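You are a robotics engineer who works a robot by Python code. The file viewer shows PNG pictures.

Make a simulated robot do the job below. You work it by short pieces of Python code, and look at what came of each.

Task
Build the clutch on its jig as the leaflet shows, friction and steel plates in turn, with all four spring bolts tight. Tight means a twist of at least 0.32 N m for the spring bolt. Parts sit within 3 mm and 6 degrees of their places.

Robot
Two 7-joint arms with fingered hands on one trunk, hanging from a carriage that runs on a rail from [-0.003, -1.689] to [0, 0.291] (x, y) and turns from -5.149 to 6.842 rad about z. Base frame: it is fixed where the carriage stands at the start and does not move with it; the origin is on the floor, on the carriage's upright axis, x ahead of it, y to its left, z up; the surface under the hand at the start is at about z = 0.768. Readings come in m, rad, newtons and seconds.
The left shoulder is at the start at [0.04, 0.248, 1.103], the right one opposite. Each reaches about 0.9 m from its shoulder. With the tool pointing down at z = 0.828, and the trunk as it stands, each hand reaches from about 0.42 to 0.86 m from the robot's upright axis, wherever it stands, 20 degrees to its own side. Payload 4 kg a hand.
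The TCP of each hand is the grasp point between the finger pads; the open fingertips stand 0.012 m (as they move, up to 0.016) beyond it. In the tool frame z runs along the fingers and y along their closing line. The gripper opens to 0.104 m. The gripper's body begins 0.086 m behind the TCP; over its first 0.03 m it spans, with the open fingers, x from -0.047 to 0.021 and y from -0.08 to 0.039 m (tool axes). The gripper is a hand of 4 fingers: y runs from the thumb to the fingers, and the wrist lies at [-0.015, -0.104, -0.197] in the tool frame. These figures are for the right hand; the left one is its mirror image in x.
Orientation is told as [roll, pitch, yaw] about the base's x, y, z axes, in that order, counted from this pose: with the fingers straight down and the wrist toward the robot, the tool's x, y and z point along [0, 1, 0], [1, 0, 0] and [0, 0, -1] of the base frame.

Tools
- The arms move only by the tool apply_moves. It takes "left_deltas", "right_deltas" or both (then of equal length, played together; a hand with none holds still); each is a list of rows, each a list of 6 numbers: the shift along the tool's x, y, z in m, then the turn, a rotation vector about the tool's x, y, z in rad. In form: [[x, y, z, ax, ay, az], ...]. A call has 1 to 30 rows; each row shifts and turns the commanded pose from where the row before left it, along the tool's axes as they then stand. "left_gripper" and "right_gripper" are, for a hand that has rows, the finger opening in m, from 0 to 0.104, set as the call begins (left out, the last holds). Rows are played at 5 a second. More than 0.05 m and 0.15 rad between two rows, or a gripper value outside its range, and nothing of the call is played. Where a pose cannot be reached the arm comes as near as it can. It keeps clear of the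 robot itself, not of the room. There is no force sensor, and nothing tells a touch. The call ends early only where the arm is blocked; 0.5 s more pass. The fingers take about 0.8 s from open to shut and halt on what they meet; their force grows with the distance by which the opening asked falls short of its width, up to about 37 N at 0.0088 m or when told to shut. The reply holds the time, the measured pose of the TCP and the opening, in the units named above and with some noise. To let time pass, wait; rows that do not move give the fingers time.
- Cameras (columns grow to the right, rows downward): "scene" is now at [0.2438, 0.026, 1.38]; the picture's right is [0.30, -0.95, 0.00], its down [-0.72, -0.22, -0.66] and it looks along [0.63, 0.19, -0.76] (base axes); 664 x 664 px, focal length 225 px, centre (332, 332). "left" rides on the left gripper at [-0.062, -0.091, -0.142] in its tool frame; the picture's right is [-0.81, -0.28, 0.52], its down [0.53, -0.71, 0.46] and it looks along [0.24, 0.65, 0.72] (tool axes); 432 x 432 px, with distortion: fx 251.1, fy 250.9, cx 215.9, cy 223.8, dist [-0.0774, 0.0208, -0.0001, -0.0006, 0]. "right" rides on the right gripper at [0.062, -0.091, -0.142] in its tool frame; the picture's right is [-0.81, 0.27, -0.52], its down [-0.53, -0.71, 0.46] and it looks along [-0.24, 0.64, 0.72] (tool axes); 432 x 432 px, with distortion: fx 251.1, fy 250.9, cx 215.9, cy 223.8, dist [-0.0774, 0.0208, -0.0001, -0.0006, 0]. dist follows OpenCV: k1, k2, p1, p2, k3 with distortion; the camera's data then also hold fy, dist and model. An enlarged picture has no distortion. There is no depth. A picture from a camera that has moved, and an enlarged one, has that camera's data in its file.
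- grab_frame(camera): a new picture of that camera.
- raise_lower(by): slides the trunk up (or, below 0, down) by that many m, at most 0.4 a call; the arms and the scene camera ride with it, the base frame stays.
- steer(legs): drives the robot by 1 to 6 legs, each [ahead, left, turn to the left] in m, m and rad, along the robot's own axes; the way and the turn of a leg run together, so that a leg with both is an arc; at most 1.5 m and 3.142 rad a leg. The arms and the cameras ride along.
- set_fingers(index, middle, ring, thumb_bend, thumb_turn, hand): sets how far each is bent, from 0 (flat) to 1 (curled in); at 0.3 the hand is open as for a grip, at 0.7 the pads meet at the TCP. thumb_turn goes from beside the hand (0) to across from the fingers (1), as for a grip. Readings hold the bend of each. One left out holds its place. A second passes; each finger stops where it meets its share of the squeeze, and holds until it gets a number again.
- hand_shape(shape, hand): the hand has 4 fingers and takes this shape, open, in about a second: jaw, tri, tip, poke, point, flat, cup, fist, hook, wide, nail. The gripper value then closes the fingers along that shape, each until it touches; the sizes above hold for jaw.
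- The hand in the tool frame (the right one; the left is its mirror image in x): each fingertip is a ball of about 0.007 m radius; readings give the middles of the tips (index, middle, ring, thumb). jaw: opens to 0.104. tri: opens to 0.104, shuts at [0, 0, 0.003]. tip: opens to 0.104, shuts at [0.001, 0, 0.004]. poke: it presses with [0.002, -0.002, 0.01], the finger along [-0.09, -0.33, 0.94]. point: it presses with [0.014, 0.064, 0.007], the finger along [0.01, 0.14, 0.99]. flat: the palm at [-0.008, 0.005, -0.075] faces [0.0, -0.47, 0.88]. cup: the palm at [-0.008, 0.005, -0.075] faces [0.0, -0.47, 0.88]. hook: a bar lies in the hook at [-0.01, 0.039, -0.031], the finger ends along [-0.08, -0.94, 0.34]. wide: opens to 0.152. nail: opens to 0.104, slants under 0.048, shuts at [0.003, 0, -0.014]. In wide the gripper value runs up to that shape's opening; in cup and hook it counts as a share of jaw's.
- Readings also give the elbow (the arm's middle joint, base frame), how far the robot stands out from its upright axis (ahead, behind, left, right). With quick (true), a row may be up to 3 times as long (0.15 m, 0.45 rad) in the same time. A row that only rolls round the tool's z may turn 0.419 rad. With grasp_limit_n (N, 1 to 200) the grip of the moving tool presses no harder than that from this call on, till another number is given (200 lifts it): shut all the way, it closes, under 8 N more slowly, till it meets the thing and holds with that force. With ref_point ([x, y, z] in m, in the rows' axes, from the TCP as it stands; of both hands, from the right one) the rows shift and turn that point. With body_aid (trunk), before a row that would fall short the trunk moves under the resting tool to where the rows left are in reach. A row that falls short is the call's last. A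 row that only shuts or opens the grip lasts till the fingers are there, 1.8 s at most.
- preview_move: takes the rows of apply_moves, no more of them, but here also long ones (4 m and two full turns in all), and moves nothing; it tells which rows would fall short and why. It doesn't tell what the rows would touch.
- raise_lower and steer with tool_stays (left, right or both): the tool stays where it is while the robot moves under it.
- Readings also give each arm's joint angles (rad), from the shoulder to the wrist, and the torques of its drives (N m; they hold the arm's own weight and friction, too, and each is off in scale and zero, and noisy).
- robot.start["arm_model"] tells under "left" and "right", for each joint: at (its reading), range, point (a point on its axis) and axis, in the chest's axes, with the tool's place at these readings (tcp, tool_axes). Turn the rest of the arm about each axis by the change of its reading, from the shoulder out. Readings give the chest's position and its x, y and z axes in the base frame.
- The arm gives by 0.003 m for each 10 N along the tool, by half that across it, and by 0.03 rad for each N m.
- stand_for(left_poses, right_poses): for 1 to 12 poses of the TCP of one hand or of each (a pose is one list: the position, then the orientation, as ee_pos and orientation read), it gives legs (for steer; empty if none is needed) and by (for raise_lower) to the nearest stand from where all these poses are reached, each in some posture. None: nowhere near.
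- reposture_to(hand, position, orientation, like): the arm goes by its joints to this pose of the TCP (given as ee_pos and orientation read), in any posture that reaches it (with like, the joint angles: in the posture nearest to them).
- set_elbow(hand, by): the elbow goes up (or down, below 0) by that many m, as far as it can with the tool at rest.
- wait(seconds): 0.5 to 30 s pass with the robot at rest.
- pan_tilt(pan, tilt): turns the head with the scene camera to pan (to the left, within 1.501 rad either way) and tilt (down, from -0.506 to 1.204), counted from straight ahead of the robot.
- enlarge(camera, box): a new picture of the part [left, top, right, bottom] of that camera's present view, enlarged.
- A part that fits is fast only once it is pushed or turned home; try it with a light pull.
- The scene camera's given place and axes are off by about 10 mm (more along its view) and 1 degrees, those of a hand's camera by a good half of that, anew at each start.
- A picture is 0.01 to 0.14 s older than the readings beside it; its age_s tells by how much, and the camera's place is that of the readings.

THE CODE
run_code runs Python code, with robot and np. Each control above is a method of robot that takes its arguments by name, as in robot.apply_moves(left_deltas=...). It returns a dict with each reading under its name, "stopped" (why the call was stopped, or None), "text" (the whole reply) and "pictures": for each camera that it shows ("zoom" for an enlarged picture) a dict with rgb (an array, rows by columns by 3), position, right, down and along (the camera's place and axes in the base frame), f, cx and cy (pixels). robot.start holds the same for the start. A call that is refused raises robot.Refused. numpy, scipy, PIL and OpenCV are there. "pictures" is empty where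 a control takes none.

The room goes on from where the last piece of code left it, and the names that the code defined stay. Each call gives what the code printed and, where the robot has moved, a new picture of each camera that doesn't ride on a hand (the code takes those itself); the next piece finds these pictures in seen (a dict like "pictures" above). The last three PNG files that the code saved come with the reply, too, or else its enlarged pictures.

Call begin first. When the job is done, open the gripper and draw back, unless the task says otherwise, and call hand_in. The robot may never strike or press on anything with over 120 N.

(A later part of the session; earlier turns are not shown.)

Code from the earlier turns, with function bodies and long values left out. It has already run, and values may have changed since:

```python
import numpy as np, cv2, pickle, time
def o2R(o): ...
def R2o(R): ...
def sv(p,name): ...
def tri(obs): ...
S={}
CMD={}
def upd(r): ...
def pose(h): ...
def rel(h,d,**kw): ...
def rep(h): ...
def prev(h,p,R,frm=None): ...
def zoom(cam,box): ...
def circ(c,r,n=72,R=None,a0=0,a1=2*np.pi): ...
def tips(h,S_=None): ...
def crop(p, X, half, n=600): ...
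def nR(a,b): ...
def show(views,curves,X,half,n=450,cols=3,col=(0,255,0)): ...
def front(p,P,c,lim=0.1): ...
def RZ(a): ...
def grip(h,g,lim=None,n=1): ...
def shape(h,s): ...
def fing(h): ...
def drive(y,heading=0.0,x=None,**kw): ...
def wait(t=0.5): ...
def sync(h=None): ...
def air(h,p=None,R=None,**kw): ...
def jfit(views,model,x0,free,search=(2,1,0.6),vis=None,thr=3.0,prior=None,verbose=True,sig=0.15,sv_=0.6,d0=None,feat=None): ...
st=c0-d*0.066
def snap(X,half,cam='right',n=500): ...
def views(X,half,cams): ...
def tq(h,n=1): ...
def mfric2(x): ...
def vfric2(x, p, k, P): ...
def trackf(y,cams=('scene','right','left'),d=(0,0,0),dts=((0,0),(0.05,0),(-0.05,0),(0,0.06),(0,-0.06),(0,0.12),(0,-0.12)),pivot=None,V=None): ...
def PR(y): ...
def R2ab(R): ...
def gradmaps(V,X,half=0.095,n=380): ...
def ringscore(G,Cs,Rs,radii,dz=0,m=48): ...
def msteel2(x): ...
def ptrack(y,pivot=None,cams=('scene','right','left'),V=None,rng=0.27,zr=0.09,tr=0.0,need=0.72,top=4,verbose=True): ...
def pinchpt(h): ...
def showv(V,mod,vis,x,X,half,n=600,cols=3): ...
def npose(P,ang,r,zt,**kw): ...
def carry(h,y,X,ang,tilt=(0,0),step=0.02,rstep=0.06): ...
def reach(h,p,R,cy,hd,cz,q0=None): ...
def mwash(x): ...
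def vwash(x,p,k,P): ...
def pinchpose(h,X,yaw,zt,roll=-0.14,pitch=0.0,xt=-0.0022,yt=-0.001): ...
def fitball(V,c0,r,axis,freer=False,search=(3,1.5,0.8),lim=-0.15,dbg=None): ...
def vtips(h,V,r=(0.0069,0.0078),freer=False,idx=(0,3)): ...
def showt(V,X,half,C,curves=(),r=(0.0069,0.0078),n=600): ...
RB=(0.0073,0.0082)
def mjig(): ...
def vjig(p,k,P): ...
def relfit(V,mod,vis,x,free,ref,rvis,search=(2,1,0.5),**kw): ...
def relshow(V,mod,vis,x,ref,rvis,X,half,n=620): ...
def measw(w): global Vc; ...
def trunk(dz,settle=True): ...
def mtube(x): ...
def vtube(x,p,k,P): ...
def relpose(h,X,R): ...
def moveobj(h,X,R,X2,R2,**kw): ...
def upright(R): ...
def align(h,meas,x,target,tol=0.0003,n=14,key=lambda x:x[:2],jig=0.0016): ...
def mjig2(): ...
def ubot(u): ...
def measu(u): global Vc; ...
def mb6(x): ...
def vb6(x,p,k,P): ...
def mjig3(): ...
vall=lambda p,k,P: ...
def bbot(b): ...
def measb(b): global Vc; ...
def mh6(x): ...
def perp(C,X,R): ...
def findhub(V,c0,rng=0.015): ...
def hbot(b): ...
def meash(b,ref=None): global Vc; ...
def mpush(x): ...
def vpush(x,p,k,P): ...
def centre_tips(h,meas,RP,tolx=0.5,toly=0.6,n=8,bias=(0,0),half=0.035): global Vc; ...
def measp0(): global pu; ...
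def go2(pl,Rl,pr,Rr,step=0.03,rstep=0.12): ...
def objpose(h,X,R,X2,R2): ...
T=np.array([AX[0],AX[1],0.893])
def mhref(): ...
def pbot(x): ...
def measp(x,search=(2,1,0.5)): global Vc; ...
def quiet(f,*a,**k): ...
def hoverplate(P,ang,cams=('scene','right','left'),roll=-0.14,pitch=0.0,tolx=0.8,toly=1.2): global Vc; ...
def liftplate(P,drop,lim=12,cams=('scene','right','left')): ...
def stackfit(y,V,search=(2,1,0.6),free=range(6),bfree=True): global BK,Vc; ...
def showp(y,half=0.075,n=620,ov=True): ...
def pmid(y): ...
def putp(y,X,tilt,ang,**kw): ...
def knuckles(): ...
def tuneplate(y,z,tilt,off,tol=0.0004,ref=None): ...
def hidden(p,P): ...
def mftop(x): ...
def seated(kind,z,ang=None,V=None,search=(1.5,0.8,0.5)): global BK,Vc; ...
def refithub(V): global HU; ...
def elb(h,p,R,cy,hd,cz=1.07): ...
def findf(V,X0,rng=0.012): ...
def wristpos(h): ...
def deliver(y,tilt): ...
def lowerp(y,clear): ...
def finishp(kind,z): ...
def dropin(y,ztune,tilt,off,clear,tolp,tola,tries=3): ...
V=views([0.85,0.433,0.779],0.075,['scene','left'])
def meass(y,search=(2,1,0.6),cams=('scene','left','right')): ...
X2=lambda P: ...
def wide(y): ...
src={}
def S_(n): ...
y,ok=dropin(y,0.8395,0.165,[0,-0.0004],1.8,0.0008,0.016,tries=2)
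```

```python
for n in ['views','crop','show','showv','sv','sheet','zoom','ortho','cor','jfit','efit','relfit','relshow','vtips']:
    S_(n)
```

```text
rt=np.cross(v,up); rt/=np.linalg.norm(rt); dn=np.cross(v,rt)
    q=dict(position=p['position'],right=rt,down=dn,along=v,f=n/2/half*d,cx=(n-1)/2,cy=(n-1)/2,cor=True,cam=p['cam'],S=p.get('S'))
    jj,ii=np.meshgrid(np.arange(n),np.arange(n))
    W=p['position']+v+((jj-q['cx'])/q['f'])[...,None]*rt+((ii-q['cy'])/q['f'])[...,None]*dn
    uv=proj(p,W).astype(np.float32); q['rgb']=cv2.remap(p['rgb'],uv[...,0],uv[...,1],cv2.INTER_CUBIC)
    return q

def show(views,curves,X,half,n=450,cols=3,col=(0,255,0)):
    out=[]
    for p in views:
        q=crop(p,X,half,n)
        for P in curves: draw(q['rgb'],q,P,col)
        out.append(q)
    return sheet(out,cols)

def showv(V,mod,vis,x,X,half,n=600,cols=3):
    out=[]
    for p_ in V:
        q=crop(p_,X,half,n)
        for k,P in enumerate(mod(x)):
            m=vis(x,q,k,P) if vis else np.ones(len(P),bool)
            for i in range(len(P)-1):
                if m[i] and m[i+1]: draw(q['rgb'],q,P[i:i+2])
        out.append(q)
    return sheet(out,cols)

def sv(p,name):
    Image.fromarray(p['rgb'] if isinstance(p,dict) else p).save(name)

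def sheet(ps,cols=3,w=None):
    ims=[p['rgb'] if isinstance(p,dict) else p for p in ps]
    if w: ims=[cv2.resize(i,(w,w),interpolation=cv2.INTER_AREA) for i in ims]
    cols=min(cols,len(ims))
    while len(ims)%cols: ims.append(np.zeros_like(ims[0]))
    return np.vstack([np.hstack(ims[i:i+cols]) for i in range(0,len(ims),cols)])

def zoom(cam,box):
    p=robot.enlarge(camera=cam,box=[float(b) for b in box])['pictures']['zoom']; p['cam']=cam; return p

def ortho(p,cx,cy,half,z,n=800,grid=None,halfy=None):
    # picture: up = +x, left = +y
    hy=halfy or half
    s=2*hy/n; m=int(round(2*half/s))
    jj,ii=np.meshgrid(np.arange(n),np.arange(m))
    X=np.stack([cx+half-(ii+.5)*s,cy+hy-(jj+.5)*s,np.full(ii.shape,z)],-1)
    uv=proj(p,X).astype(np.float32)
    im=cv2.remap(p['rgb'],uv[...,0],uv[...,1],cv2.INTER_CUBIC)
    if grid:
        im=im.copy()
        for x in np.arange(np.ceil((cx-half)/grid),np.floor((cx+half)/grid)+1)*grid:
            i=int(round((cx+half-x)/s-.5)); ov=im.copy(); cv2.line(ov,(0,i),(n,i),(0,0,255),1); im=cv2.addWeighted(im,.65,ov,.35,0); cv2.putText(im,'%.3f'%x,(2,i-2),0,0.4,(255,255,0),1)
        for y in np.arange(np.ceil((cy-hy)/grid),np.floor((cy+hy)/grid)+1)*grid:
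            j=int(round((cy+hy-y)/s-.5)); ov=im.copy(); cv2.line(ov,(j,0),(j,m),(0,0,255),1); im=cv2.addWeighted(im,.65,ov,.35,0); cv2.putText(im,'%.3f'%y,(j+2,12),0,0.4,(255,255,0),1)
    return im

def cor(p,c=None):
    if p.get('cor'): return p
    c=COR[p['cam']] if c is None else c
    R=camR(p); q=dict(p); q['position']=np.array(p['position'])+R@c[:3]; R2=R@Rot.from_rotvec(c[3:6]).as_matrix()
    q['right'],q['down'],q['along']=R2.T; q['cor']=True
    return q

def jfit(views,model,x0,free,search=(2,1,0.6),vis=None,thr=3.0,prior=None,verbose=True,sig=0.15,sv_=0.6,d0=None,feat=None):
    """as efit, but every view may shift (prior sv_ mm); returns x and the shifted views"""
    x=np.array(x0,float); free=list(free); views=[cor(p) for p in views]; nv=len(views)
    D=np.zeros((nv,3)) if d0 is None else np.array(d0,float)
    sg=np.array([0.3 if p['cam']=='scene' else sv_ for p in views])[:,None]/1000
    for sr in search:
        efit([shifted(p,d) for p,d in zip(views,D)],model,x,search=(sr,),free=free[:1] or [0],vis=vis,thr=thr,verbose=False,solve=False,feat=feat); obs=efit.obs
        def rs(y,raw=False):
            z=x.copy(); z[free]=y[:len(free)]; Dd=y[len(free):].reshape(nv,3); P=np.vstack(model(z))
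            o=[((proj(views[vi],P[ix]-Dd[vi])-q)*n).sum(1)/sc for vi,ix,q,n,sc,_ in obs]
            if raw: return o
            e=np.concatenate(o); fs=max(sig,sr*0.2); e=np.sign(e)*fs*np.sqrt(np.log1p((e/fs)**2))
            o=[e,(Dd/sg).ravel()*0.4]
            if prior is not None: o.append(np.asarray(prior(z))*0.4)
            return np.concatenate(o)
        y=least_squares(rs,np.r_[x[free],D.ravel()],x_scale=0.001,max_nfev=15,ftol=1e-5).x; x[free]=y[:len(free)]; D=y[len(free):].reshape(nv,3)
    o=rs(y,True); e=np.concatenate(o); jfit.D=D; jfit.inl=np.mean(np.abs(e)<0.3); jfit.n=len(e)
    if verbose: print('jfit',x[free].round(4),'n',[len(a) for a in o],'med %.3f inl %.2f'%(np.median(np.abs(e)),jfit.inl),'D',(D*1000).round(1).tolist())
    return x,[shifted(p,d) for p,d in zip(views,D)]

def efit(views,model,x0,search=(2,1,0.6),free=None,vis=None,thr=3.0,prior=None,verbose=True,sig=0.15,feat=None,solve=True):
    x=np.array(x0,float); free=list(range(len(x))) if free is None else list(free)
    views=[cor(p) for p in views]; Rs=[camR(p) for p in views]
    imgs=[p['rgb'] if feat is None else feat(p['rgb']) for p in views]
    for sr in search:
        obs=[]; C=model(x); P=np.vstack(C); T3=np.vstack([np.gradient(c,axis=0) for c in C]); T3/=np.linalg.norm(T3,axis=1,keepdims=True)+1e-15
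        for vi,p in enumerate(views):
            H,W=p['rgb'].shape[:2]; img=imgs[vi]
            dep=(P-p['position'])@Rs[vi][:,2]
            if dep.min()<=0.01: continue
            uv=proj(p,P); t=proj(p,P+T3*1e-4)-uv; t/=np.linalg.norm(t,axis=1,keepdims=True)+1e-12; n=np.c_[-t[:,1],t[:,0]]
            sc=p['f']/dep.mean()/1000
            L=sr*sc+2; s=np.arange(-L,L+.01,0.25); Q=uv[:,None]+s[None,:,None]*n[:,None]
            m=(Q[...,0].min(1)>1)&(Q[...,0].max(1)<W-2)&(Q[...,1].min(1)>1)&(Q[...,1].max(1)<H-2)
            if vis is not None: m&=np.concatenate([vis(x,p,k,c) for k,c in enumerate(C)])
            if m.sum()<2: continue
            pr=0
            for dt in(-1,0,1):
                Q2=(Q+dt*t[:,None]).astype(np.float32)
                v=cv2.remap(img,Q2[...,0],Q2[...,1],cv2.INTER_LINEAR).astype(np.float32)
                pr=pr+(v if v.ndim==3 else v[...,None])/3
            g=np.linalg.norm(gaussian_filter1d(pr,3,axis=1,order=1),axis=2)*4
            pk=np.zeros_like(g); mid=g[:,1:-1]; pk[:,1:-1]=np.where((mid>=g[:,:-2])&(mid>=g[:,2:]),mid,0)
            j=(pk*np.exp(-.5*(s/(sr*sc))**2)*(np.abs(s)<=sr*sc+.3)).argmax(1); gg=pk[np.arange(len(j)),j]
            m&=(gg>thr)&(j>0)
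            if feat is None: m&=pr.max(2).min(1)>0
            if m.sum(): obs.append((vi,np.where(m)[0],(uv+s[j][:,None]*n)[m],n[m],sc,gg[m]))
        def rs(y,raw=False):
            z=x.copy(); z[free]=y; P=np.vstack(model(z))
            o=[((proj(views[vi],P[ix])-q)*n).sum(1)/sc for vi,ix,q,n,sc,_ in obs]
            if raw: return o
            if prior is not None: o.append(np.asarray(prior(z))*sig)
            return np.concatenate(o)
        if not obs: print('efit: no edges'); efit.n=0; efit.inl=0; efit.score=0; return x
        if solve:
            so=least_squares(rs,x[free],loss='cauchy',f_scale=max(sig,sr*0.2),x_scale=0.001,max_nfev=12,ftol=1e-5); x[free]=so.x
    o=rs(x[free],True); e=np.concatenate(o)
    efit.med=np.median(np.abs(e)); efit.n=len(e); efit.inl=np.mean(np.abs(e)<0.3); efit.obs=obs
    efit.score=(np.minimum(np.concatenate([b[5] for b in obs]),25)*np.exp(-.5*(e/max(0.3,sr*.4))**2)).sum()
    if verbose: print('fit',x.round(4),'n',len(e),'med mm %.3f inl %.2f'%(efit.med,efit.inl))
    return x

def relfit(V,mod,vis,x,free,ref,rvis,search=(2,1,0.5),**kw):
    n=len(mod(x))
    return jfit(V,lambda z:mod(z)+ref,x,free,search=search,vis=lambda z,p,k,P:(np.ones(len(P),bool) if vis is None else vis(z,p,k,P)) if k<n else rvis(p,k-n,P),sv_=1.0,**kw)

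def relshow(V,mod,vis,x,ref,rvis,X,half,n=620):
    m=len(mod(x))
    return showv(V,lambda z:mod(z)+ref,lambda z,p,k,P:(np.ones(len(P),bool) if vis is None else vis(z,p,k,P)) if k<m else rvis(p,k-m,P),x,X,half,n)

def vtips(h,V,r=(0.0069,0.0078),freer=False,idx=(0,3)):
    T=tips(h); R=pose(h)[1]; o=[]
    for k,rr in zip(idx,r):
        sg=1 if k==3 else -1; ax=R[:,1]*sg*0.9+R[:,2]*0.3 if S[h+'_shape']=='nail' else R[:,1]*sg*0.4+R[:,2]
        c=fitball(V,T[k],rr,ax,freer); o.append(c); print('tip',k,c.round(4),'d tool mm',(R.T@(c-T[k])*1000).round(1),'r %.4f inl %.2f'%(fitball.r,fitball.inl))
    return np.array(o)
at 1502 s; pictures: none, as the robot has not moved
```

```python
S_('views'); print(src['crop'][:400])
a=zoom('scene',[355,215,515,375]); sv(a,'a.png')
b=zoom('scene',[352,275,432,335]); sv(b,'b.png')
c=zoom('scene',[410,285,490,345]); sv(c,'c.png'); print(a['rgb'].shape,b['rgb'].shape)
```

```text
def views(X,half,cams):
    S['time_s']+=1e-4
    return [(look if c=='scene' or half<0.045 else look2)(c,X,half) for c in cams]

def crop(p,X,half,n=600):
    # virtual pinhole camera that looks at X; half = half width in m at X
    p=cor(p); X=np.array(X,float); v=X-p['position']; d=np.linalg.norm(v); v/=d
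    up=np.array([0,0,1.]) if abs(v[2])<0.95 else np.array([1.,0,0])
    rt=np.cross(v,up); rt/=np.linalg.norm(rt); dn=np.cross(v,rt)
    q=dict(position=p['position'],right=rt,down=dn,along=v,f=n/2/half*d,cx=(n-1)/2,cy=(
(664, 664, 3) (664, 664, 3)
at 1502 s; pictures: a.png, b.png, c.png
```

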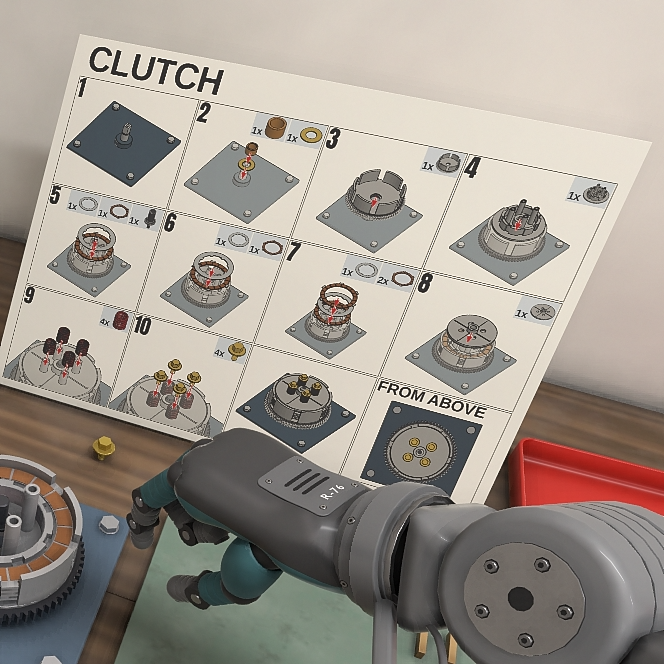

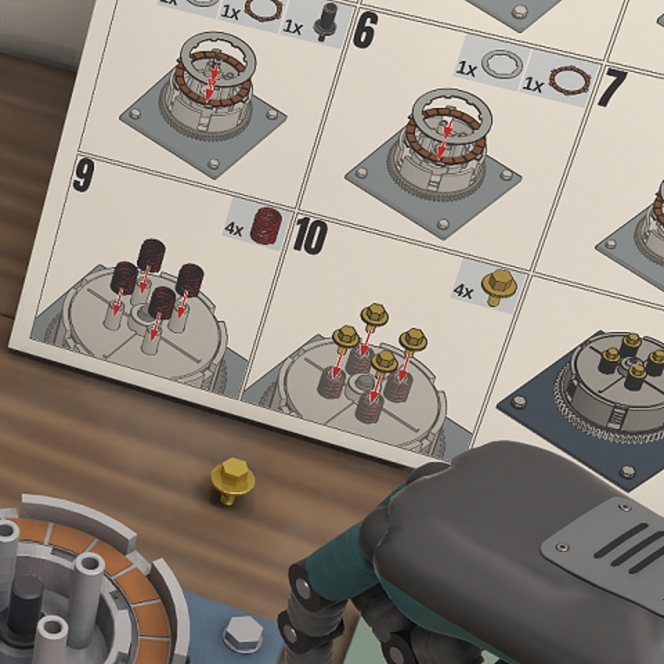

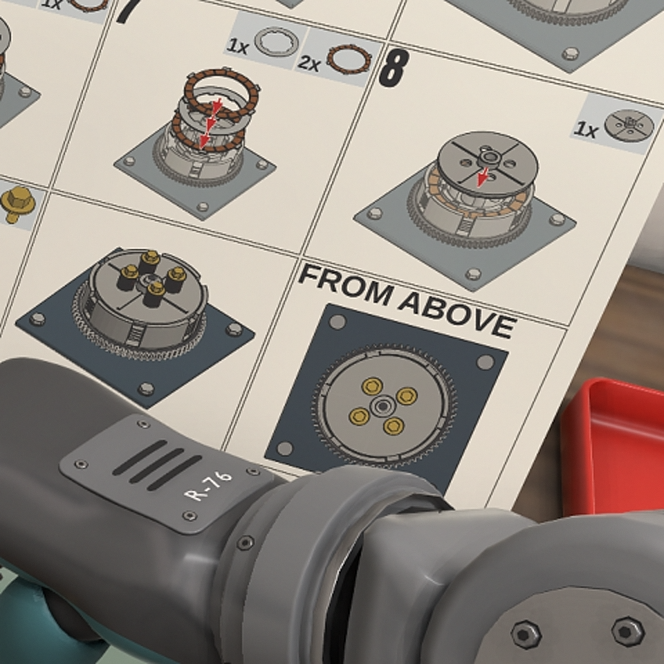

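```python
print(S['text'][:2500] if 'text' in S else S.keys())
for cy in (0.15,0.22,0.29):
    for hd in (-0.3,-0.45,-0.6,-0.8):
        print(cy,hd,reach('left',np.array([0.875,0.58,0.785]),o2R([0,0,0.78]),cy,hd,1.07),elb('left',np.array([0.875,0.58,0.785]),[0,0,0.78],cy,hd))
```

```text
dict_keys(['stopped', 'time_s', 'left_ee_pos', 'left_orientation', 'left_finger_gap', 'left_shape', 'left_bend', 'left_fingertips', 'left_joint angles', 'left_joint torques', 'left_elbow', 'right_ee_pos', 'right_orientation', 'right_finger_gap', 'right_shape', 'right_bend', 'right_fingertips', 'right_joint angles', 'right_joint torques', 'right_elbow', 'trunk travel left (down, up)', 'robot x, y, heading', 'stands out', 'chest position', 'chest axes', 'head pan, tilt', "right joints allow a turn about the tool's z of", "left joints allow a turn about the tool's z of"])
0.15 -0.3 (array([ 1.4 ,  0.51, -0.61,  0.06,  0.25, -0.95,  0.74]), np.float64(0.0273)) e0.027 q4 0.06 q2 0.51 elbow y 0.426 wrist y 0.506
0.15 -0.45 (array([ 1.14,  0.84, -0.59,  0.47,  0.42, -1.11,  0.82]), np.float64(0.0)) e0.000 q4 0.47 q2 0.84 elbow y 0.468 wrist y 0.516
0.15 -0.6 (array([-1.12,  2.06,  0.24,  0.77,  1.83, -0.73,  1.11]), np.float64(0.0165)) e0.017 q4 0.77 q2 2.06 elbow y 0.478 wrist y 0.514
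0.15 -0.8 (array([-0.7 ,  2.01, -0.59,  0.93,  2.21, -0.52,  1.04]), np.float64(0.0)) e0.000 q4 0.93 q2 2.01 elbow y 0.433 wrist y 0.520
0.22 -0.3 (array([ 1.25,  0.55, -0.7 ,  0.43,  0.31, -1.15,  0.93]), np.float64(0.0099)) e0.010 q4 0.43 q2 0.55 elbow y 0.509 wrist y 0.513
0.22 -0.45 (array([ 1.08,  0.83, -0.65,  0.67,  0.42, -1.24,  0.98]), np.float64(0.0)) e0.000 q4 0.67 q2 0.83 elbow y 0.536 wrist y 0.519
0.22 -0.6 (array([ 0.73,  1.06, -0.34,  0.91,  0.46, -1.31,  1.01]), np.float64(0.0)) e0.000 q4 0.91 q2 1.06 elbow y 0.557 wrist y 0.519
0.22 -0.8 (array([-0.76,  2.17, -0.57,  1.09,  2.17, -0.49,  1.25]), np.float64(0.0001)) e0.000 q4 1.09 q2 2.17 elbow y 0.460 wrist y 0.515
0.29 -0.3 (array([ 1.41,  0.33, -0.77,  0.07,  0.29, -1.05,  0.97]), np.float64(0.0061)) e0.006 q4 0.07 q2 0.33 elbow y 0.504 wrist y 0.520
0.29 -0.45 (array([ 1.09,  0.75, -0.7 ,  0.74,  0.39, -1.32,  1.09]), np.float64(0.0)) e0.000 q4 0.74 q2 0.75 elbow y 0.581 wrist y 0.514
0.29 -0.6 (array([ 0.82,  1.02, -0.52,  0.98,  0.48, -1.38,  1.15]), np.float64(0.0)) e0.000 q4 0.98 q2 1.02 elbow y 0.608 wrist y 0.517
0.29 -0.8 (array([-0.62,  2.  , -0.23,  1.18,  1.55, -0.8 ,  1.55]), np.float64(0.0)) e0.000 q4 1.18 q2 2.00 elbow y 0.571 wrist y 0.515
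at 1502 s; pictures: none, as the robot has not moved
```

```python
print(S['stands out'],S['trunk travel left (down, up)'],S['chest position'],S['left_elbow'],S['right_elbow'])
print(elb('left',np.array([0.875,0.58,0.785]),[0,0,0.78],0.18,-0.52),elb('left',np.array([0.875,0.58,0.86]),[0,0,0.78],0.18,-0.52),elb('left',np.array([0.665,0.089,0.83]),[0,0,0.0],0.18,-0.52))
sync(); rel('right',[0,0,0.04],v=False); rel('left',[0,0,0.03],v=False)
drive(0.18,-0.52); upd(robot.pan_tilt(pan=0.85,tilt=0.75)); rep('left'); rep('right')
```

```text
[0.645, 0.094, 0.618, 0.387] [-0.202, 0.561] [0.0005, -0.0283, 1.0795] [0.263, 0.4736, 0.9997] [0.2792, -0.4129, 1.037]
e0.000 q4 0.73 q2 0.97 elbow y 0.515 wrist y 0.517 e0.000 q4 0.79 q2 0.99 elbow y 0.517 wrist y 0.514 e0.000 q4 1.72 q2 0.70 elbow y 0.427 wrist y 0.103
STOPPED stopped in leg 2: the robot was blocked (the scanner: something stands in an arm's way); the commanded pose is now the measured one
chest [-0.0021, 0.0895, 1.0802] hd -0.001 elbows [0.1524, 0.6323, 1.0069] [0.3577, -0.225, 1.0528]
left p [0.5572 0.4594 0.9398] o [-0.001 -0.146 -0.881] err mm [0. 0. 0.] rad [0. 0. 0.] gap 0.0213
right p [0.6015 0.2193 0.9375] o [-0.004 -0.352  1.274] err mm [0. 0. 0.] rad [0. 0. 0.] gap 0.0217
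at 1511 s; pictures: scene
```

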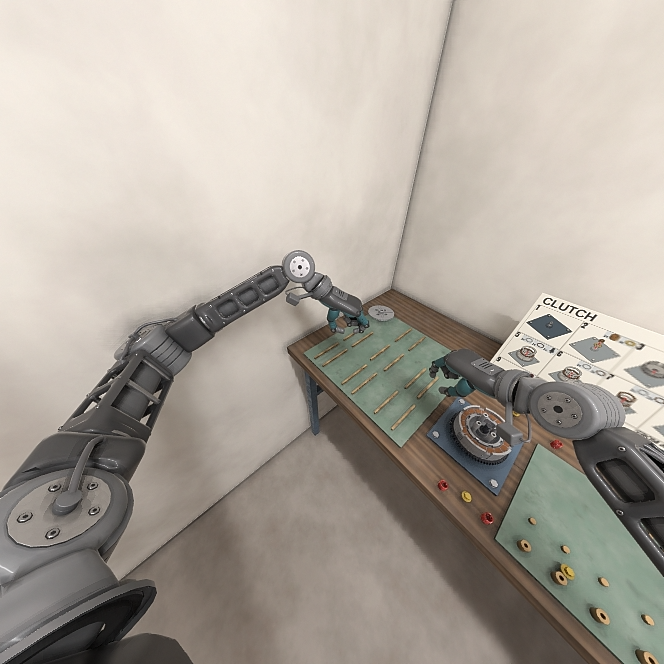

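```python
def turn(dh,**kw):
    r=upd(robot.steer(legs=[[0.,0.,float(dh)]],**kw)); sync()
    if r['stopped']: print('STOPPED',r['stopped'])
    st()
def hdg(): return np.arctan2(S['chest axes'][0][1],S['chest axes'][0][0])
def st(): print('chest',S['chest position'],'hd %.3f'%hdg(),'elbows',S['left_elbow'],S['right_elbow'],'so',S['stands out'])
def slide(dy,**kw):
    a=hdg(); r=upd(robot.steer(legs=[[float(dy*np.sin(a)),float(dy*np.cos(a)),0.]],**kw)); sync()
    if r['stopped']: print('STOPPED',r['stopped'])
    st()
turn(-0.52); rep('left'); rep('right')
air('left',[0.76,0.36,0.93],[0,0,0.5]); st()
```

```text
chest [-0.002, 0.0898, 1.0802] hd -0.520 elbows [0.4032, 0.4828, 1.0064] [0.1538, -0.3634, 1.0508] so [0.645, 0.094, 0.617, 0.388]
left p [0.6687 0.1352 0.9397] o [ 0.    -0.147 -1.402] err mm [0. 0. 0.] rad [0. 0. 0.] gap 0.0213
right p [ 0.5876 -0.0962  0.9362] o [ 0.    -0.352  0.754] err mm [0. 0. 0.] rad [0. 0. 0.] gap 0.0217
left p [0.7582 0.3596 0.9292] o [-0.001  0.003  0.504] err mm [-1.8 -0.4 -0.8] rad [-0.002  0.002  0.004] gap 0.0213
chest [-0.0022, 0.0896, 1.0802] hd -0.520 elbows [0.3801, 0.5196, 1.0382] [0.1538, -0.3634, 1.0508] so [0.645, 0.094, 0.667, 0.388]
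at 1517 s; pictures: scene
```

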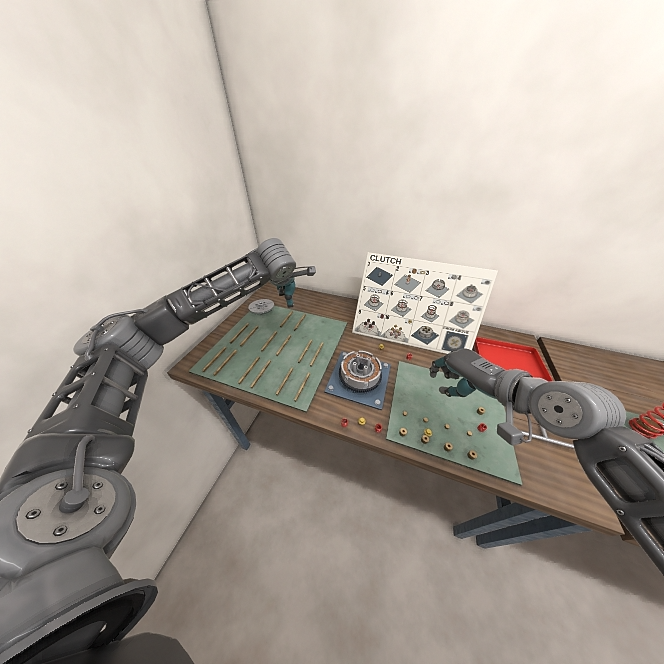

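```python
slide(0.06,tool_stays='left')
print(prev('left',[0.875,0.58,0.80],[0,0,0.78]))
air('left',[0.84,0.52,0.88],[0,0,0.7]); st(); upd(robot.pan_tilt(pan=0.95,tilt=0.65)); wait()
V1=views([0.875,0.58,0.772],0.085,['scene','left'])
sv(show(V1,[],[0.875,0.58,0.772],0.085,800),'a.png')
```

```text
chest [-0.0004, 0.1476, 1.08] hd -0.520 elbows [0.4071, 0.5407, 1.012] [0.1534, -0.3034, 1.0531] so [0.645, 0.094, 0.617, 0.388]
every row is in reach
left fingertips at the last pose, as now bent (base frame): [[0.889, 0.59, 0.814], [0.865, 0.583, 0.847], [0.852, 0.592, 0.855], [0.863, 0.565, 0.815]]
left p [0.8393 0.5204 0.8806] o [-0.003  0.005  0.699] err mm [-0.7  0.4  0.6] rad [-0.006  0.002 -0.001] gap 0.0213
chest [-0.0007, 0.1476, 1.08] hd -0.520 elbows [0.4135, 0.5413, 1.0136] [0.1534, -0.3034, 1.0531] so [0.645, 0.094, 0.798, 0.388]
at 1522 s; pictures: scene, a.png
```

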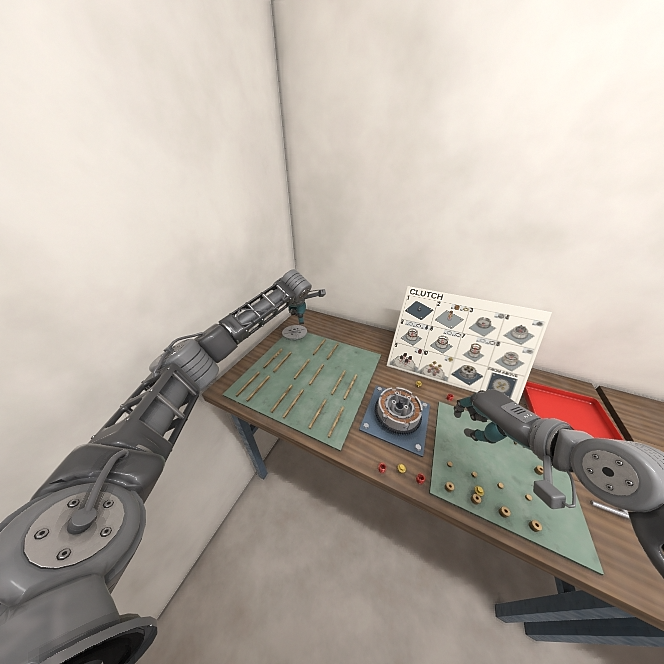

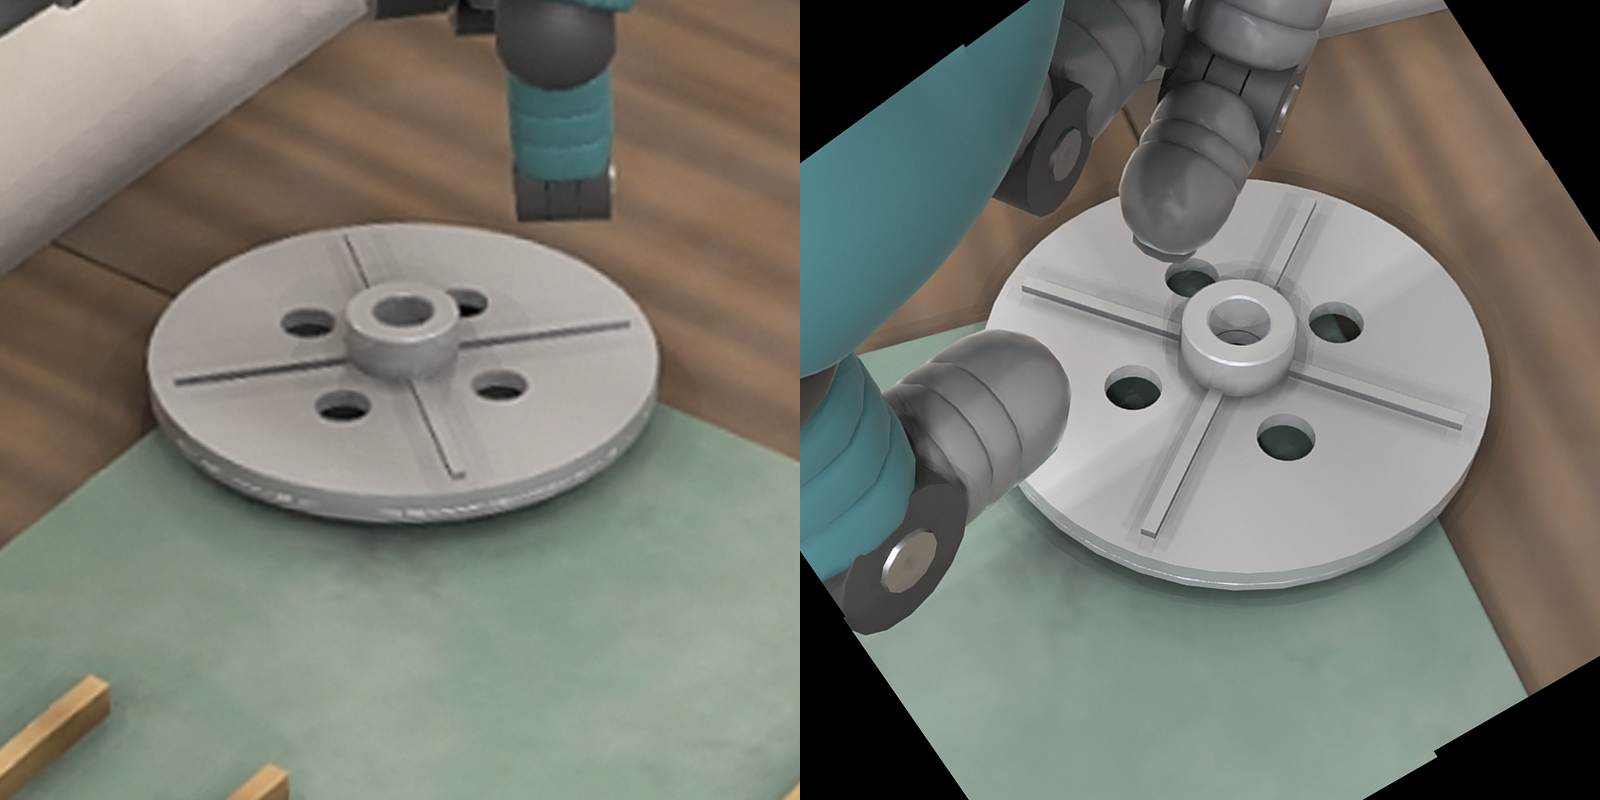

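```python
code='''
def mpp(x): # cx cy ztop a b ang R rb hb rbh rh rp t
    R=nR(x[3],x[4])@RZ(x[5]); c=np.array(x[:3]); d=R[:,2]
    C=[circ(c-d*0.0002,x[6],96,R),circ(c+d*x[8],x[9],32,R),circ(c+d*(x[8]-0.0006),x[7],40,R),circ(c,x[7],40,R),circ(c-d*x[12],x[6],96,R)]
    for k in range(4):
        a=np.pi/4+k*np.pi/2; C.append(circ(c+R@np.array([np.cos(a),np.sin(a),0])*x[11],x[10],28,R))
    return C
def vpp(x,p,k,P):
    R=nR(x[3],x[4]); c=np.array(x[:3]); d=R[:,2]
    fr=front(p,P,c,0.0)
    if k==2: return ~fr
    if k in(3,4): return front(p,P,c,0.15)
    if k==1: return np.ones(len(P),bool)
    # hidden by boss
    v=p['position']-P; vz=v@d; ok=np.ones(len(P),bool)
    for hh in np.linspace(0.001,x[8],6):
        Q=P+v*(hh/vz)[:,None]-c-d*hh; ok&=np.linalg.norm(Q,axis=1)>x[7]+0.0008
    return ok if k>4 else ok&~front(p,P,c,0.3)
'''
open('lib32.py','w').write(code); exec(code)
q=[crop(p,[0.875,0.58,0.772],0.085,800) for p in V1]
b,res=tri([(q[0],(402,310)),(q[1],(439,320))]); print(b,res)
Hs=[tri([(q[0],u),(q[1],v)]) for u,v in (((343,404),(333,387)),((499,385),(486,437)),((308,322),(391,277)))]
for h_ in Hs: print(h_)
```

```text
[0.8864 0.5876 0.7855] [0.0659 0.0659]
(array([0.8619, 0.585 , 0.7764]), array([0.1786, 0.1786]))
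(array([0.8879, 0.5632, 0.7754]), array([0.1065, 0.1065]))
(array([0.8838, 0.6109, 0.7739]), array([0.0688, 0.0688]))
at 1522 s; pictures: none, as the robot has not moved
```

```python
x=np.array([0.8862,0.5872,0.775,0,0,np.radians(4-45),0.0545,0.012,0.011,0.0066,0.0058,0.024,0.007])
x,Vp=jfit(V1,mpp,x,[0,1,2,5],search=(2,1),vis=vpp)
x,Vp=jfit(Vp,mpp,x,[0,1,2,3,4,5,6,7,8,9,10,12],search=(1.5,0.8,0.5),vis=vpp)
print(x.round(4),np.degrees(x[5])); PP=x.copy()
sv(showv(Vp,mpp,vpp,x,x[:3],0.062,800),'a.png')
```

```text
jfit [ 0.8876  0.5886  0.7735 -0.713 ] n [253, 261] med 0.347 inl 0.46 D [[-0.2, 0.0, -0.1], [0.9, -0.0, 0.6]]
jfit [ 0.8862  0.5873  0.7744 -0.042   0.0527 -0.7063  0.0547  0.0122  0.0107  0.0065  0.006   0.0062] n [272, 260] med 0.048 inl 0.93 D [[0.2, -0.1, 0.1], [-0.6, 0.2, -0.6]]
[ 0.8862  0.5873  0.7744 -0.042   0.0527 -0.7063  0.0547  0.0122  0.0107  0.0065  0.006   0.024   0.0062] -40.46745009596616
at 1522 s; pictures: a.png
```

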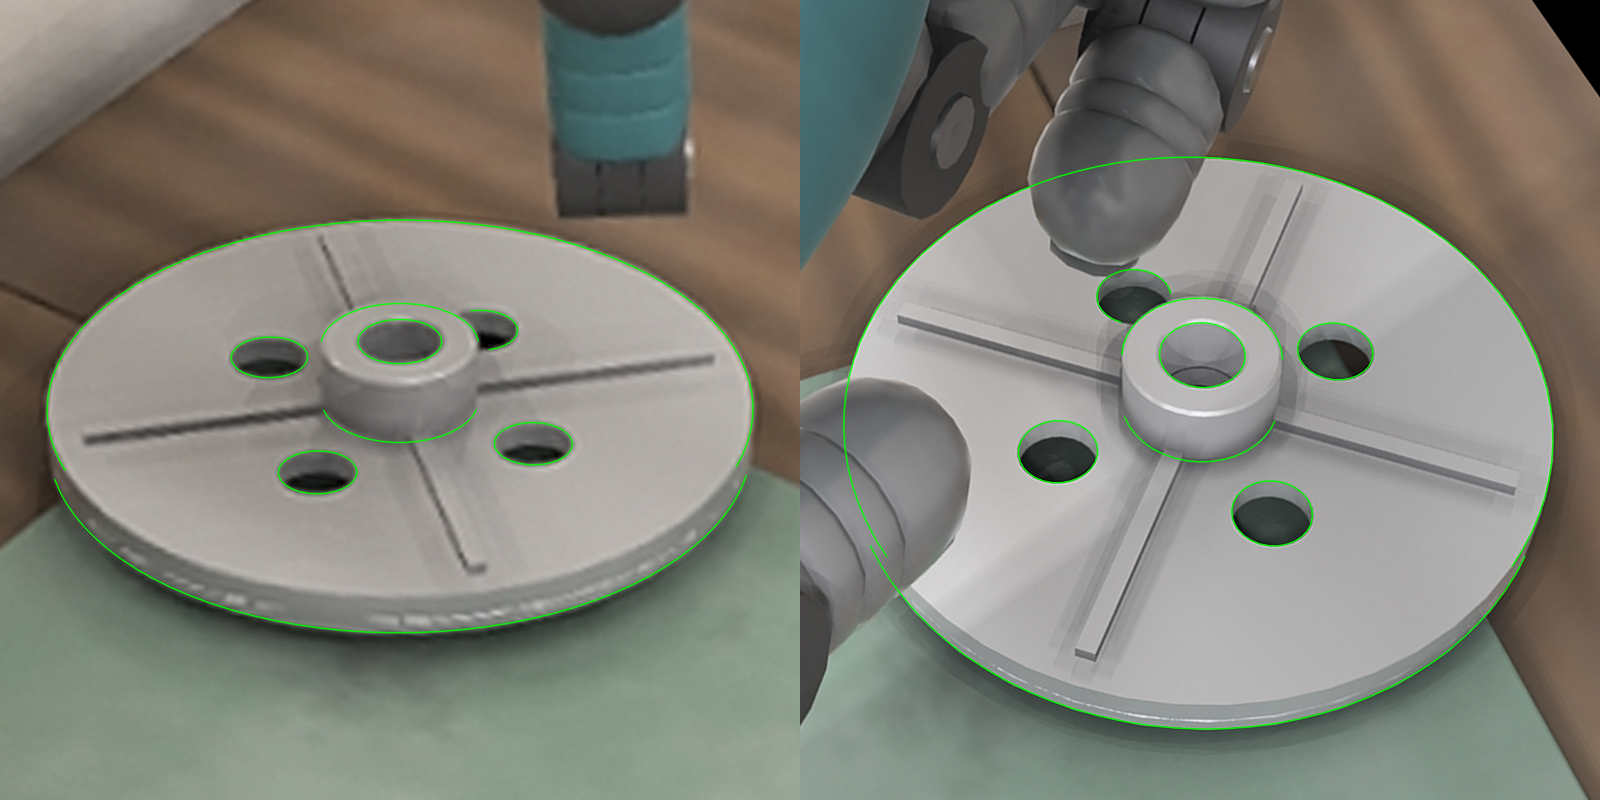

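```python
shape('left','tip'); grip('left',0.032,200); wait(); fing('left')
Rp=nR(PP[3],PP[4])@o2R([0,0,PP[5]+np.pi/2]); d=nR(PP[3],PP[4])[:,2]
print(R2o(Rp))
tm=np.array(S['left_fingertips'])[[0,3]].mean(0)
tgt=PP[:3]+d*0.0083-Rp@tm
print(tgt,prev('left',tgt,Rp))
air('left',tgt+d*0.022,Rp); st(); wait()
V=views(PP[:3]+d*0.018,0.04,['scene','left']); T=vtips('left',V)
sv(show(V,[circ(t,0.001,8) for t in T]+mpp(PP)[1:4],PP[:3]+d*0.018,0.045,800),'a.png'); print(RB)
```

```text
left tip gap 0.0308 bend [0.57, 0.93, 0.95, 0.58, 1.0] tips mm [[0.2, 22.9, 3.8], [9.1, -4.1, -46.5], [25.0, -7.3, -55.5], [0.2, -24.2, 3.3]]
[0.0129 0.0662 0.8649]
[0.8874 0.5882 0.7861] left hand would fall short: row 3 (row 3: the arm is stretched; short by 0.016 m and 0.017 rad; no clear posture reaches the last pose from here; it does with the tool turned by [0.035, -0.524, 0.017] rad about the base axes; with body_aid the robot looks for a place from which the rows are in reach)
left fingertips at the last pose, as now bent (base frame): [[0.902, 0.605, 0.781], [0.881, 0.592, 0.833], [0.867, 0.601, 0.842], [0.872, 0.569, 0.785]]
Traceback (most recent call last):
  File "code196", line 7, in <module>
    air('left',tgt+d*0.022,Rp); st(); wait()
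    ~~~^^^^^^^^^^^^^^^^^^^^^^^
RuntimeError: left hand would fall short: row 3 (row 3: the arm is stretched; short by 0.013 m and 0.017 rad; no clear posture reaches the last pose from here; it does with the tool turned by [0.401, -0.332, 0.0] rad about the base axes; with body_aid the robot looks for a place from which the rows are in reach)
left fingertips at the last pose, as now bent (base frame): [[0.903, 0.606, 0.802], [0.882, 0.593, 0.855], [0.868, 0.601, 0.864], [0.873, 0.57, 0.806]]
at 1526 s; pictures: scene
```

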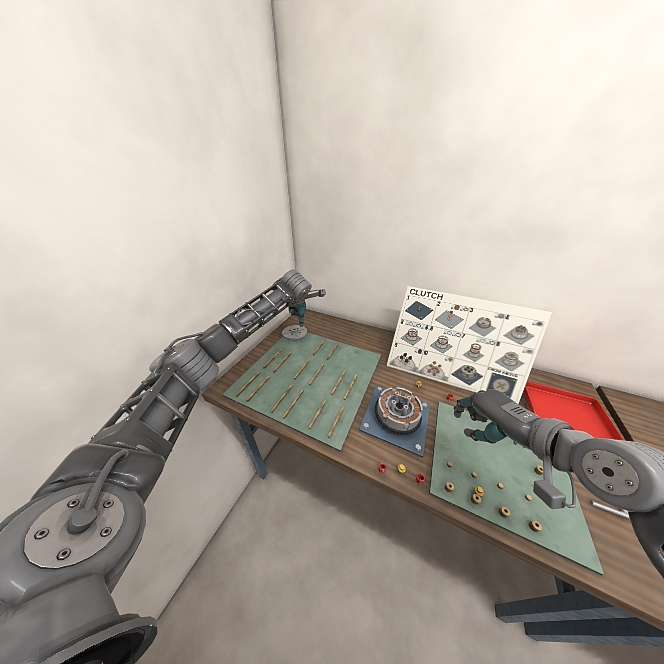

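```python
q0=np.array(S['left_joint angles']); print(q0)
for cy in (0.15,0.18,0.21):
    for hd in (-0.6,-0.7,-0.8):
        for cz in (1.07,1.02):
            print(cy,hd,cz,elb('left',tgt,Rp,cy,hd,cz), reach('left',tgt,Rp,cy,hd,cz,q0)[0].round(2))
```

```text
[ 0.867  1.182 -0.529  1.134  0.646 -1.428  0.972]
0.15 -0.6 1.07 e0.000 q4 0.19 q2 0.94 elbow y 0.426 wrist y 0.525 [ 1.25  0.94 -0.58  0.19  0.43 -1.07  0.75]
0.15 -0.6 1.02 e0.000 q4 0.40 q2 1.02 elbow y 0.451 wrist y 0.523 [ 1.22  1.02 -0.58  0.4   0.46 -1.23  0.77]
0.15 -0.7 1.07 e0.000 q4 0.54 q2 1.19 elbow y 0.465 wrist y 0.526 [ 0.85  1.19 -0.43  0.54  0.62 -1.18  0.84]
0.15 -0.7 1.02 e0.000 q4 0.60 q2 1.23 elbow y 0.472 wrist y 0.526 [ 0.92  1.23 -0.43  0.6   0.6  -1.28  0.82]
0.15 -0.8 1.07 e0.000 q4 0.65 q2 1.39 elbow y 0.477 wrist y 0.526 [ 0.4   1.39 -0.3   0.65  0.93 -1.13  0.93]
0.15 -0.8 1.02 e0.000 q4 0.70 q2 1.45 elbow y 0.485 wrist y 0.527 [ 0.41  1.45 -0.26  0.7   0.92 -1.22  0.91]
0.18 -0.6 1.07 e0.000 q4 0.48 q2 1.01 elbow y 0.482 wrist y 0.530 [ 1.07  1.01 -0.58  0.48  0.51 -1.2   0.88]
0.18 -0.6 1.02 e0.000 q4 0.56 q2 1.04 elbow y 0.489 wrist y 0.523 [ 1.13  1.04 -0.58  0.56  0.5  -1.3   0.86]
0.18 -0.7 1.07 e0.000 q4 0.66 q2 1.21 elbow y 0.502 wrist y 0.529 [ 0.79  1.21 -0.46  0.66  0.67 -1.23  0.95]
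0.18 -0.7 1.02 e0.000 q4 0.71 q2 1.25 elbow y 0.508 wrist y 0.529 [ 0.87  1.25 -0.47  0.71  0.65 -1.32  0.92]
0.18 -0.8 1.07 e0.000 q4 0.76 q2 1.42 elbow y 0.513 wrist y 0.528 [ 0.34  1.42 -0.33  0.76  0.96 -1.16  1.04]
0.18 -0.8 1.02 e0.000 q4 0.80 q2 1.48 elbow y 0.519 wrist y 0.528 [ 0.39  1.48 -0.32  0.8   0.98 -1.24  1.01]
0.21 -0.6 1.07 e0.000 q4 0.60 q2 1.01 elbow y 0.514 wrist y 0.527 [ 1.02  1.01 -0.58  0.6   0.52 -1.26  0.96]
0.21 -0.6 1.02 e0.000 q4 0.65 q2 1.04 elbow y 0.520 wrist y 0.528 [ 1.09  1.04 -0.58  0.65  0.5  -1.36  0.93]
0.21 -0.7 1.07 e0.000 q4 0.75 q2 1.21 elbow y 0.532 wrist y 0.528 [ 0.77  1.21 -0.49  0.75  0.68 -1.27  1.03]
0.21 -0.7 1.02 e0.000 q4 0.79 q2 1.24 elbow y 0.536 wrist y 0.526 [ 0.85  1.24 -0.5   0.79  0.66 -1.37  0.99]
0.21 -0.8 1.07 e0.000 q4 0.85 q2 1.43 elbow y 0.543 wrist y 0.525 [ 0.38  1.43 -0.4   0.85  0.96 -1.19  1.12]
0.21 -0.8 1.02 e0.000 q4 0.88 q2 1.49 elbow y 0.549 wrist y 0.529 [ 0.44  1.49 -0.4   0.88  0.97 -1.28  1.09]
at 1526 s; pictures: none, as the robot has not moved
```

```python
air('left',[0.865,0.56,0.84],Rp,v=False); st()
turn(-0.18,tool_stays='left'); slide(0.04,tool_stays='left')
upd(robot.pan_tilt(pan=1.1,tilt=0.65))
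print(prev('left',tgt,Rp)[:200])
air('left',tgt+d*0.022,Rp); st(); wait()
V=views(PP[:3]+d*0.018,0.04,['scene','left']); T=vtips('left',V)
sv(show(V,[circ(t,0.001,8) for t in T]+mpp(PP)[1:4],PP[:3]+d*0.018,0.045,800),'a.png'); print(RB)
```

```text
chest [-0.0007, 0.148, 1.0809] hd -0.520 elbows [0.4437, 0.4844, 1.0103] [0.1534, -0.3034, 1.0531] so [0.644, 0.094, 0.837, 0.389]
chest [0.0009, 0.1482, 1.0785] hd -0.701 elbows [0.4409, 0.5166, 1.0414] [0.0707, -0.3231, 1.0496] so [0.645, 0.094, 0.921, 0.388]
chest [-0.0004, 0.1873, 1.0782] hd -0.701 elbows [0.4474, 0.5456, 1.0342] [0.073, -0.2854, 1.0488] so [0.645, 0.094, 0.89, 0.389]
every row is in reach
left fingertips at the last pose, as now bent (base frame): [[0.902, 0.606, 0.78], [0.881, 0.593, 0.833], [0.867, 0.602, 0.841], [0.872, 0.57, 0.784]]
left p [0.8887 0.5902 0.8079] o [0.01  0.065 0.86 ] err mm [ 0.2  1.1 -0.2] rad [-0.001 -0.003 -0.005] gap 0.0308
chest [-0.0002, 0.1872, 1.0782] hd -0.701 elbows [0.4683, 0.5084, 1.0141] [0.0713, -0.2859, 1.0518] so [0.645, 0.094, 0.93, 0.388]
tip 0 [0.9046 0.6072 0.8012] d tool mm [-1.2  0.8  1.3] r 0.0069 inl 0.79
tip 3 [0.8733 0.5716 0.8046] d tool mm [-0.7  0.3  1.4] r 0.0078 inl 0.47
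(0.0073, 0.0082)
at 1533 s; pictures: scene, a.png
```

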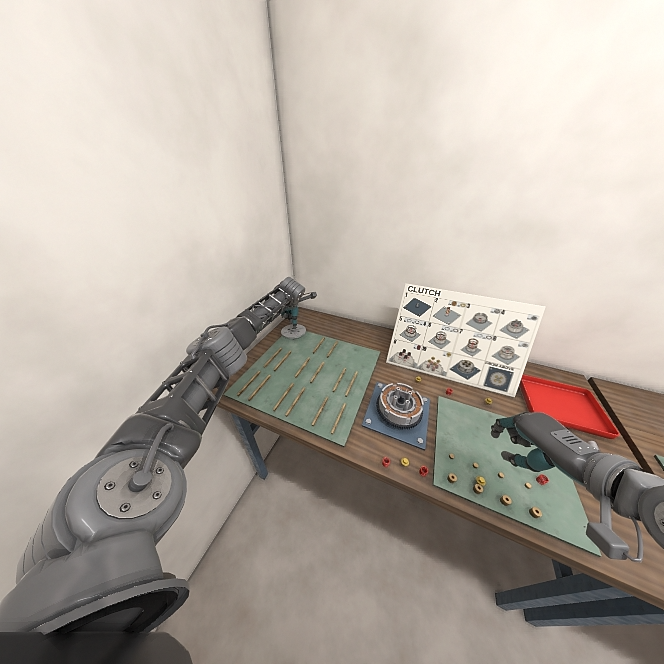

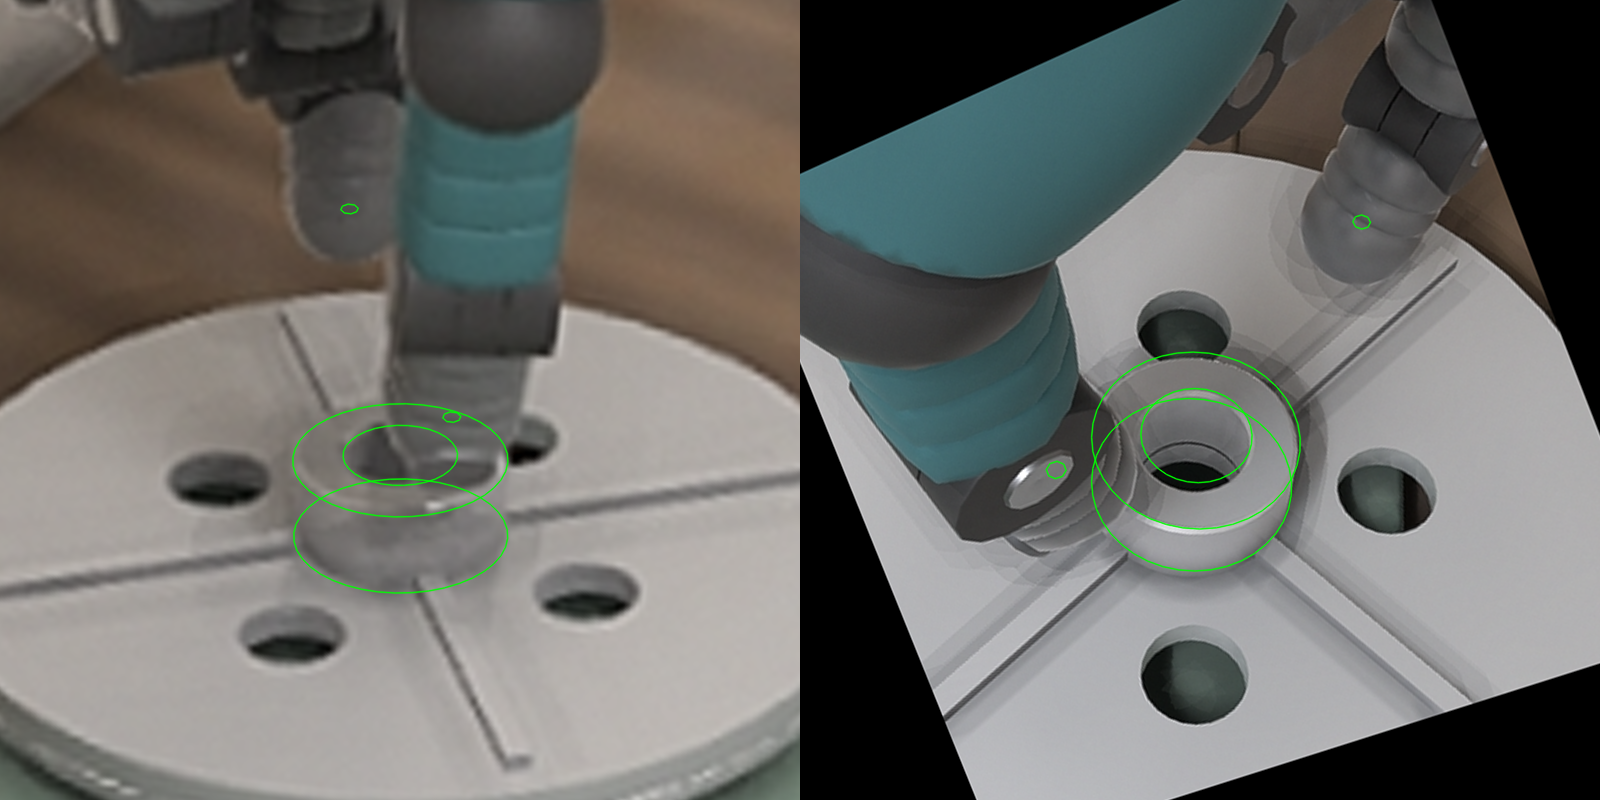

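```python
def ppm(x,free=(0,1,2,3,4,5),cams=('scene','left'),half=0.06,search=(1.5,0.8,0.5),verbose=False):
    global Vp
    V=views(x[:3]+[0,0,0.008],half,cams)
    x,Vp=jfit(V,mpp,x,free,search=search,vis=vpp,verbose=verbose); return x
def ppt(x,h='left'):
    T=vtips(h,Vp,RB); R=pose(h)[1]; n=nR(x[3],x[4])[:,2]; Tr=tips(h)[[0,3]]
    print('plate',x[:6].round(4),'inl %.2f'%jfit.inl,'D',(jfit.D*1000).round(1).tolist())
    print('vis tips rel plate (tool x,y, height) mm',np.c_[(T-x[:3])@R[:,:2],(T-x[:3])@n].round(4)*1000)
    print('read tips',np.c_[(Tr-x[:3])@R[:,:2],(Tr-x[:3])@n].round(4)*1000); return T
PP=ppm(PP); T=ppt(PP)
grip('left',0.030); d=nR(PP[3],PP[4])[:,2]
e=PP[:3]+d*0.013-T.mean(0); print(e); 
air('left',CMD['left'][0]+e,None); wait(); PP=ppm(PP); T=ppt(PP)
sv(show(Vp,[circ(t,0.001,8) for t in T]+mpp(PP)[1:4],PP[:3]+d*0.008,0.045,800),'a.png')
```

```text
tip 0 [0.9048 0.6073 0.802 ] d tool mm [-1.3  0.9  0.5] r 0.0073 inl 0.74
tip 3 [0.873  0.5712 0.8052] d tool mm [-0.7 -0.2  0.9] r 0.0082 inl 0.58
plate [ 0.8856  0.5866  0.7751 -0.0421  0.0535 -0.7088] inl 0.87 D [[0.1, -0.2, 0.0], [-0.3, 0.8, -0.0]]
vis tips rel plate (tool x,y, height) mm [[ -0.7  26.4  28.8]
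 [ -0.2 -21.8  28.7]]
read tips [[  0.5  25.5  29.2]
 [  0.5 -21.6  29.6]]
[-0.0026 -0.0021 -0.0155]
left p [0.8866 0.5865 0.7917] o [0.01  0.065 0.86 ] err mm [ 0.5 -1.1 -0.8] rad [-0.    -0.001 -0.002] gap 0.0299
tip 0 [0.9014 0.6033 0.7877] d tool mm [-0.5  0.6 -1.2] r 0.0073 inl 0.64
tip 3 [0.8711 0.5701 0.7893] d tool mm [ 0.8  0.1 -0.1] r 0.0082 inl 0.58
plate [ 0.8858  0.5867  0.775  -0.0428  0.0535 -0.7097] inl 0.84 D [[0.1, -0.3, -0.1], [-0.2, 1.0, 0.4]]
vis tips rel plate (tool x,y, height) mm [[ -0.9  21.9  14.2]
 [  0.4 -23.   12.8]]
read tips [[ -0.4  21.3  13. ]
 [ -0.4 -23.1  12.7]]
at 1535 s; pictures: scene, a.png
```

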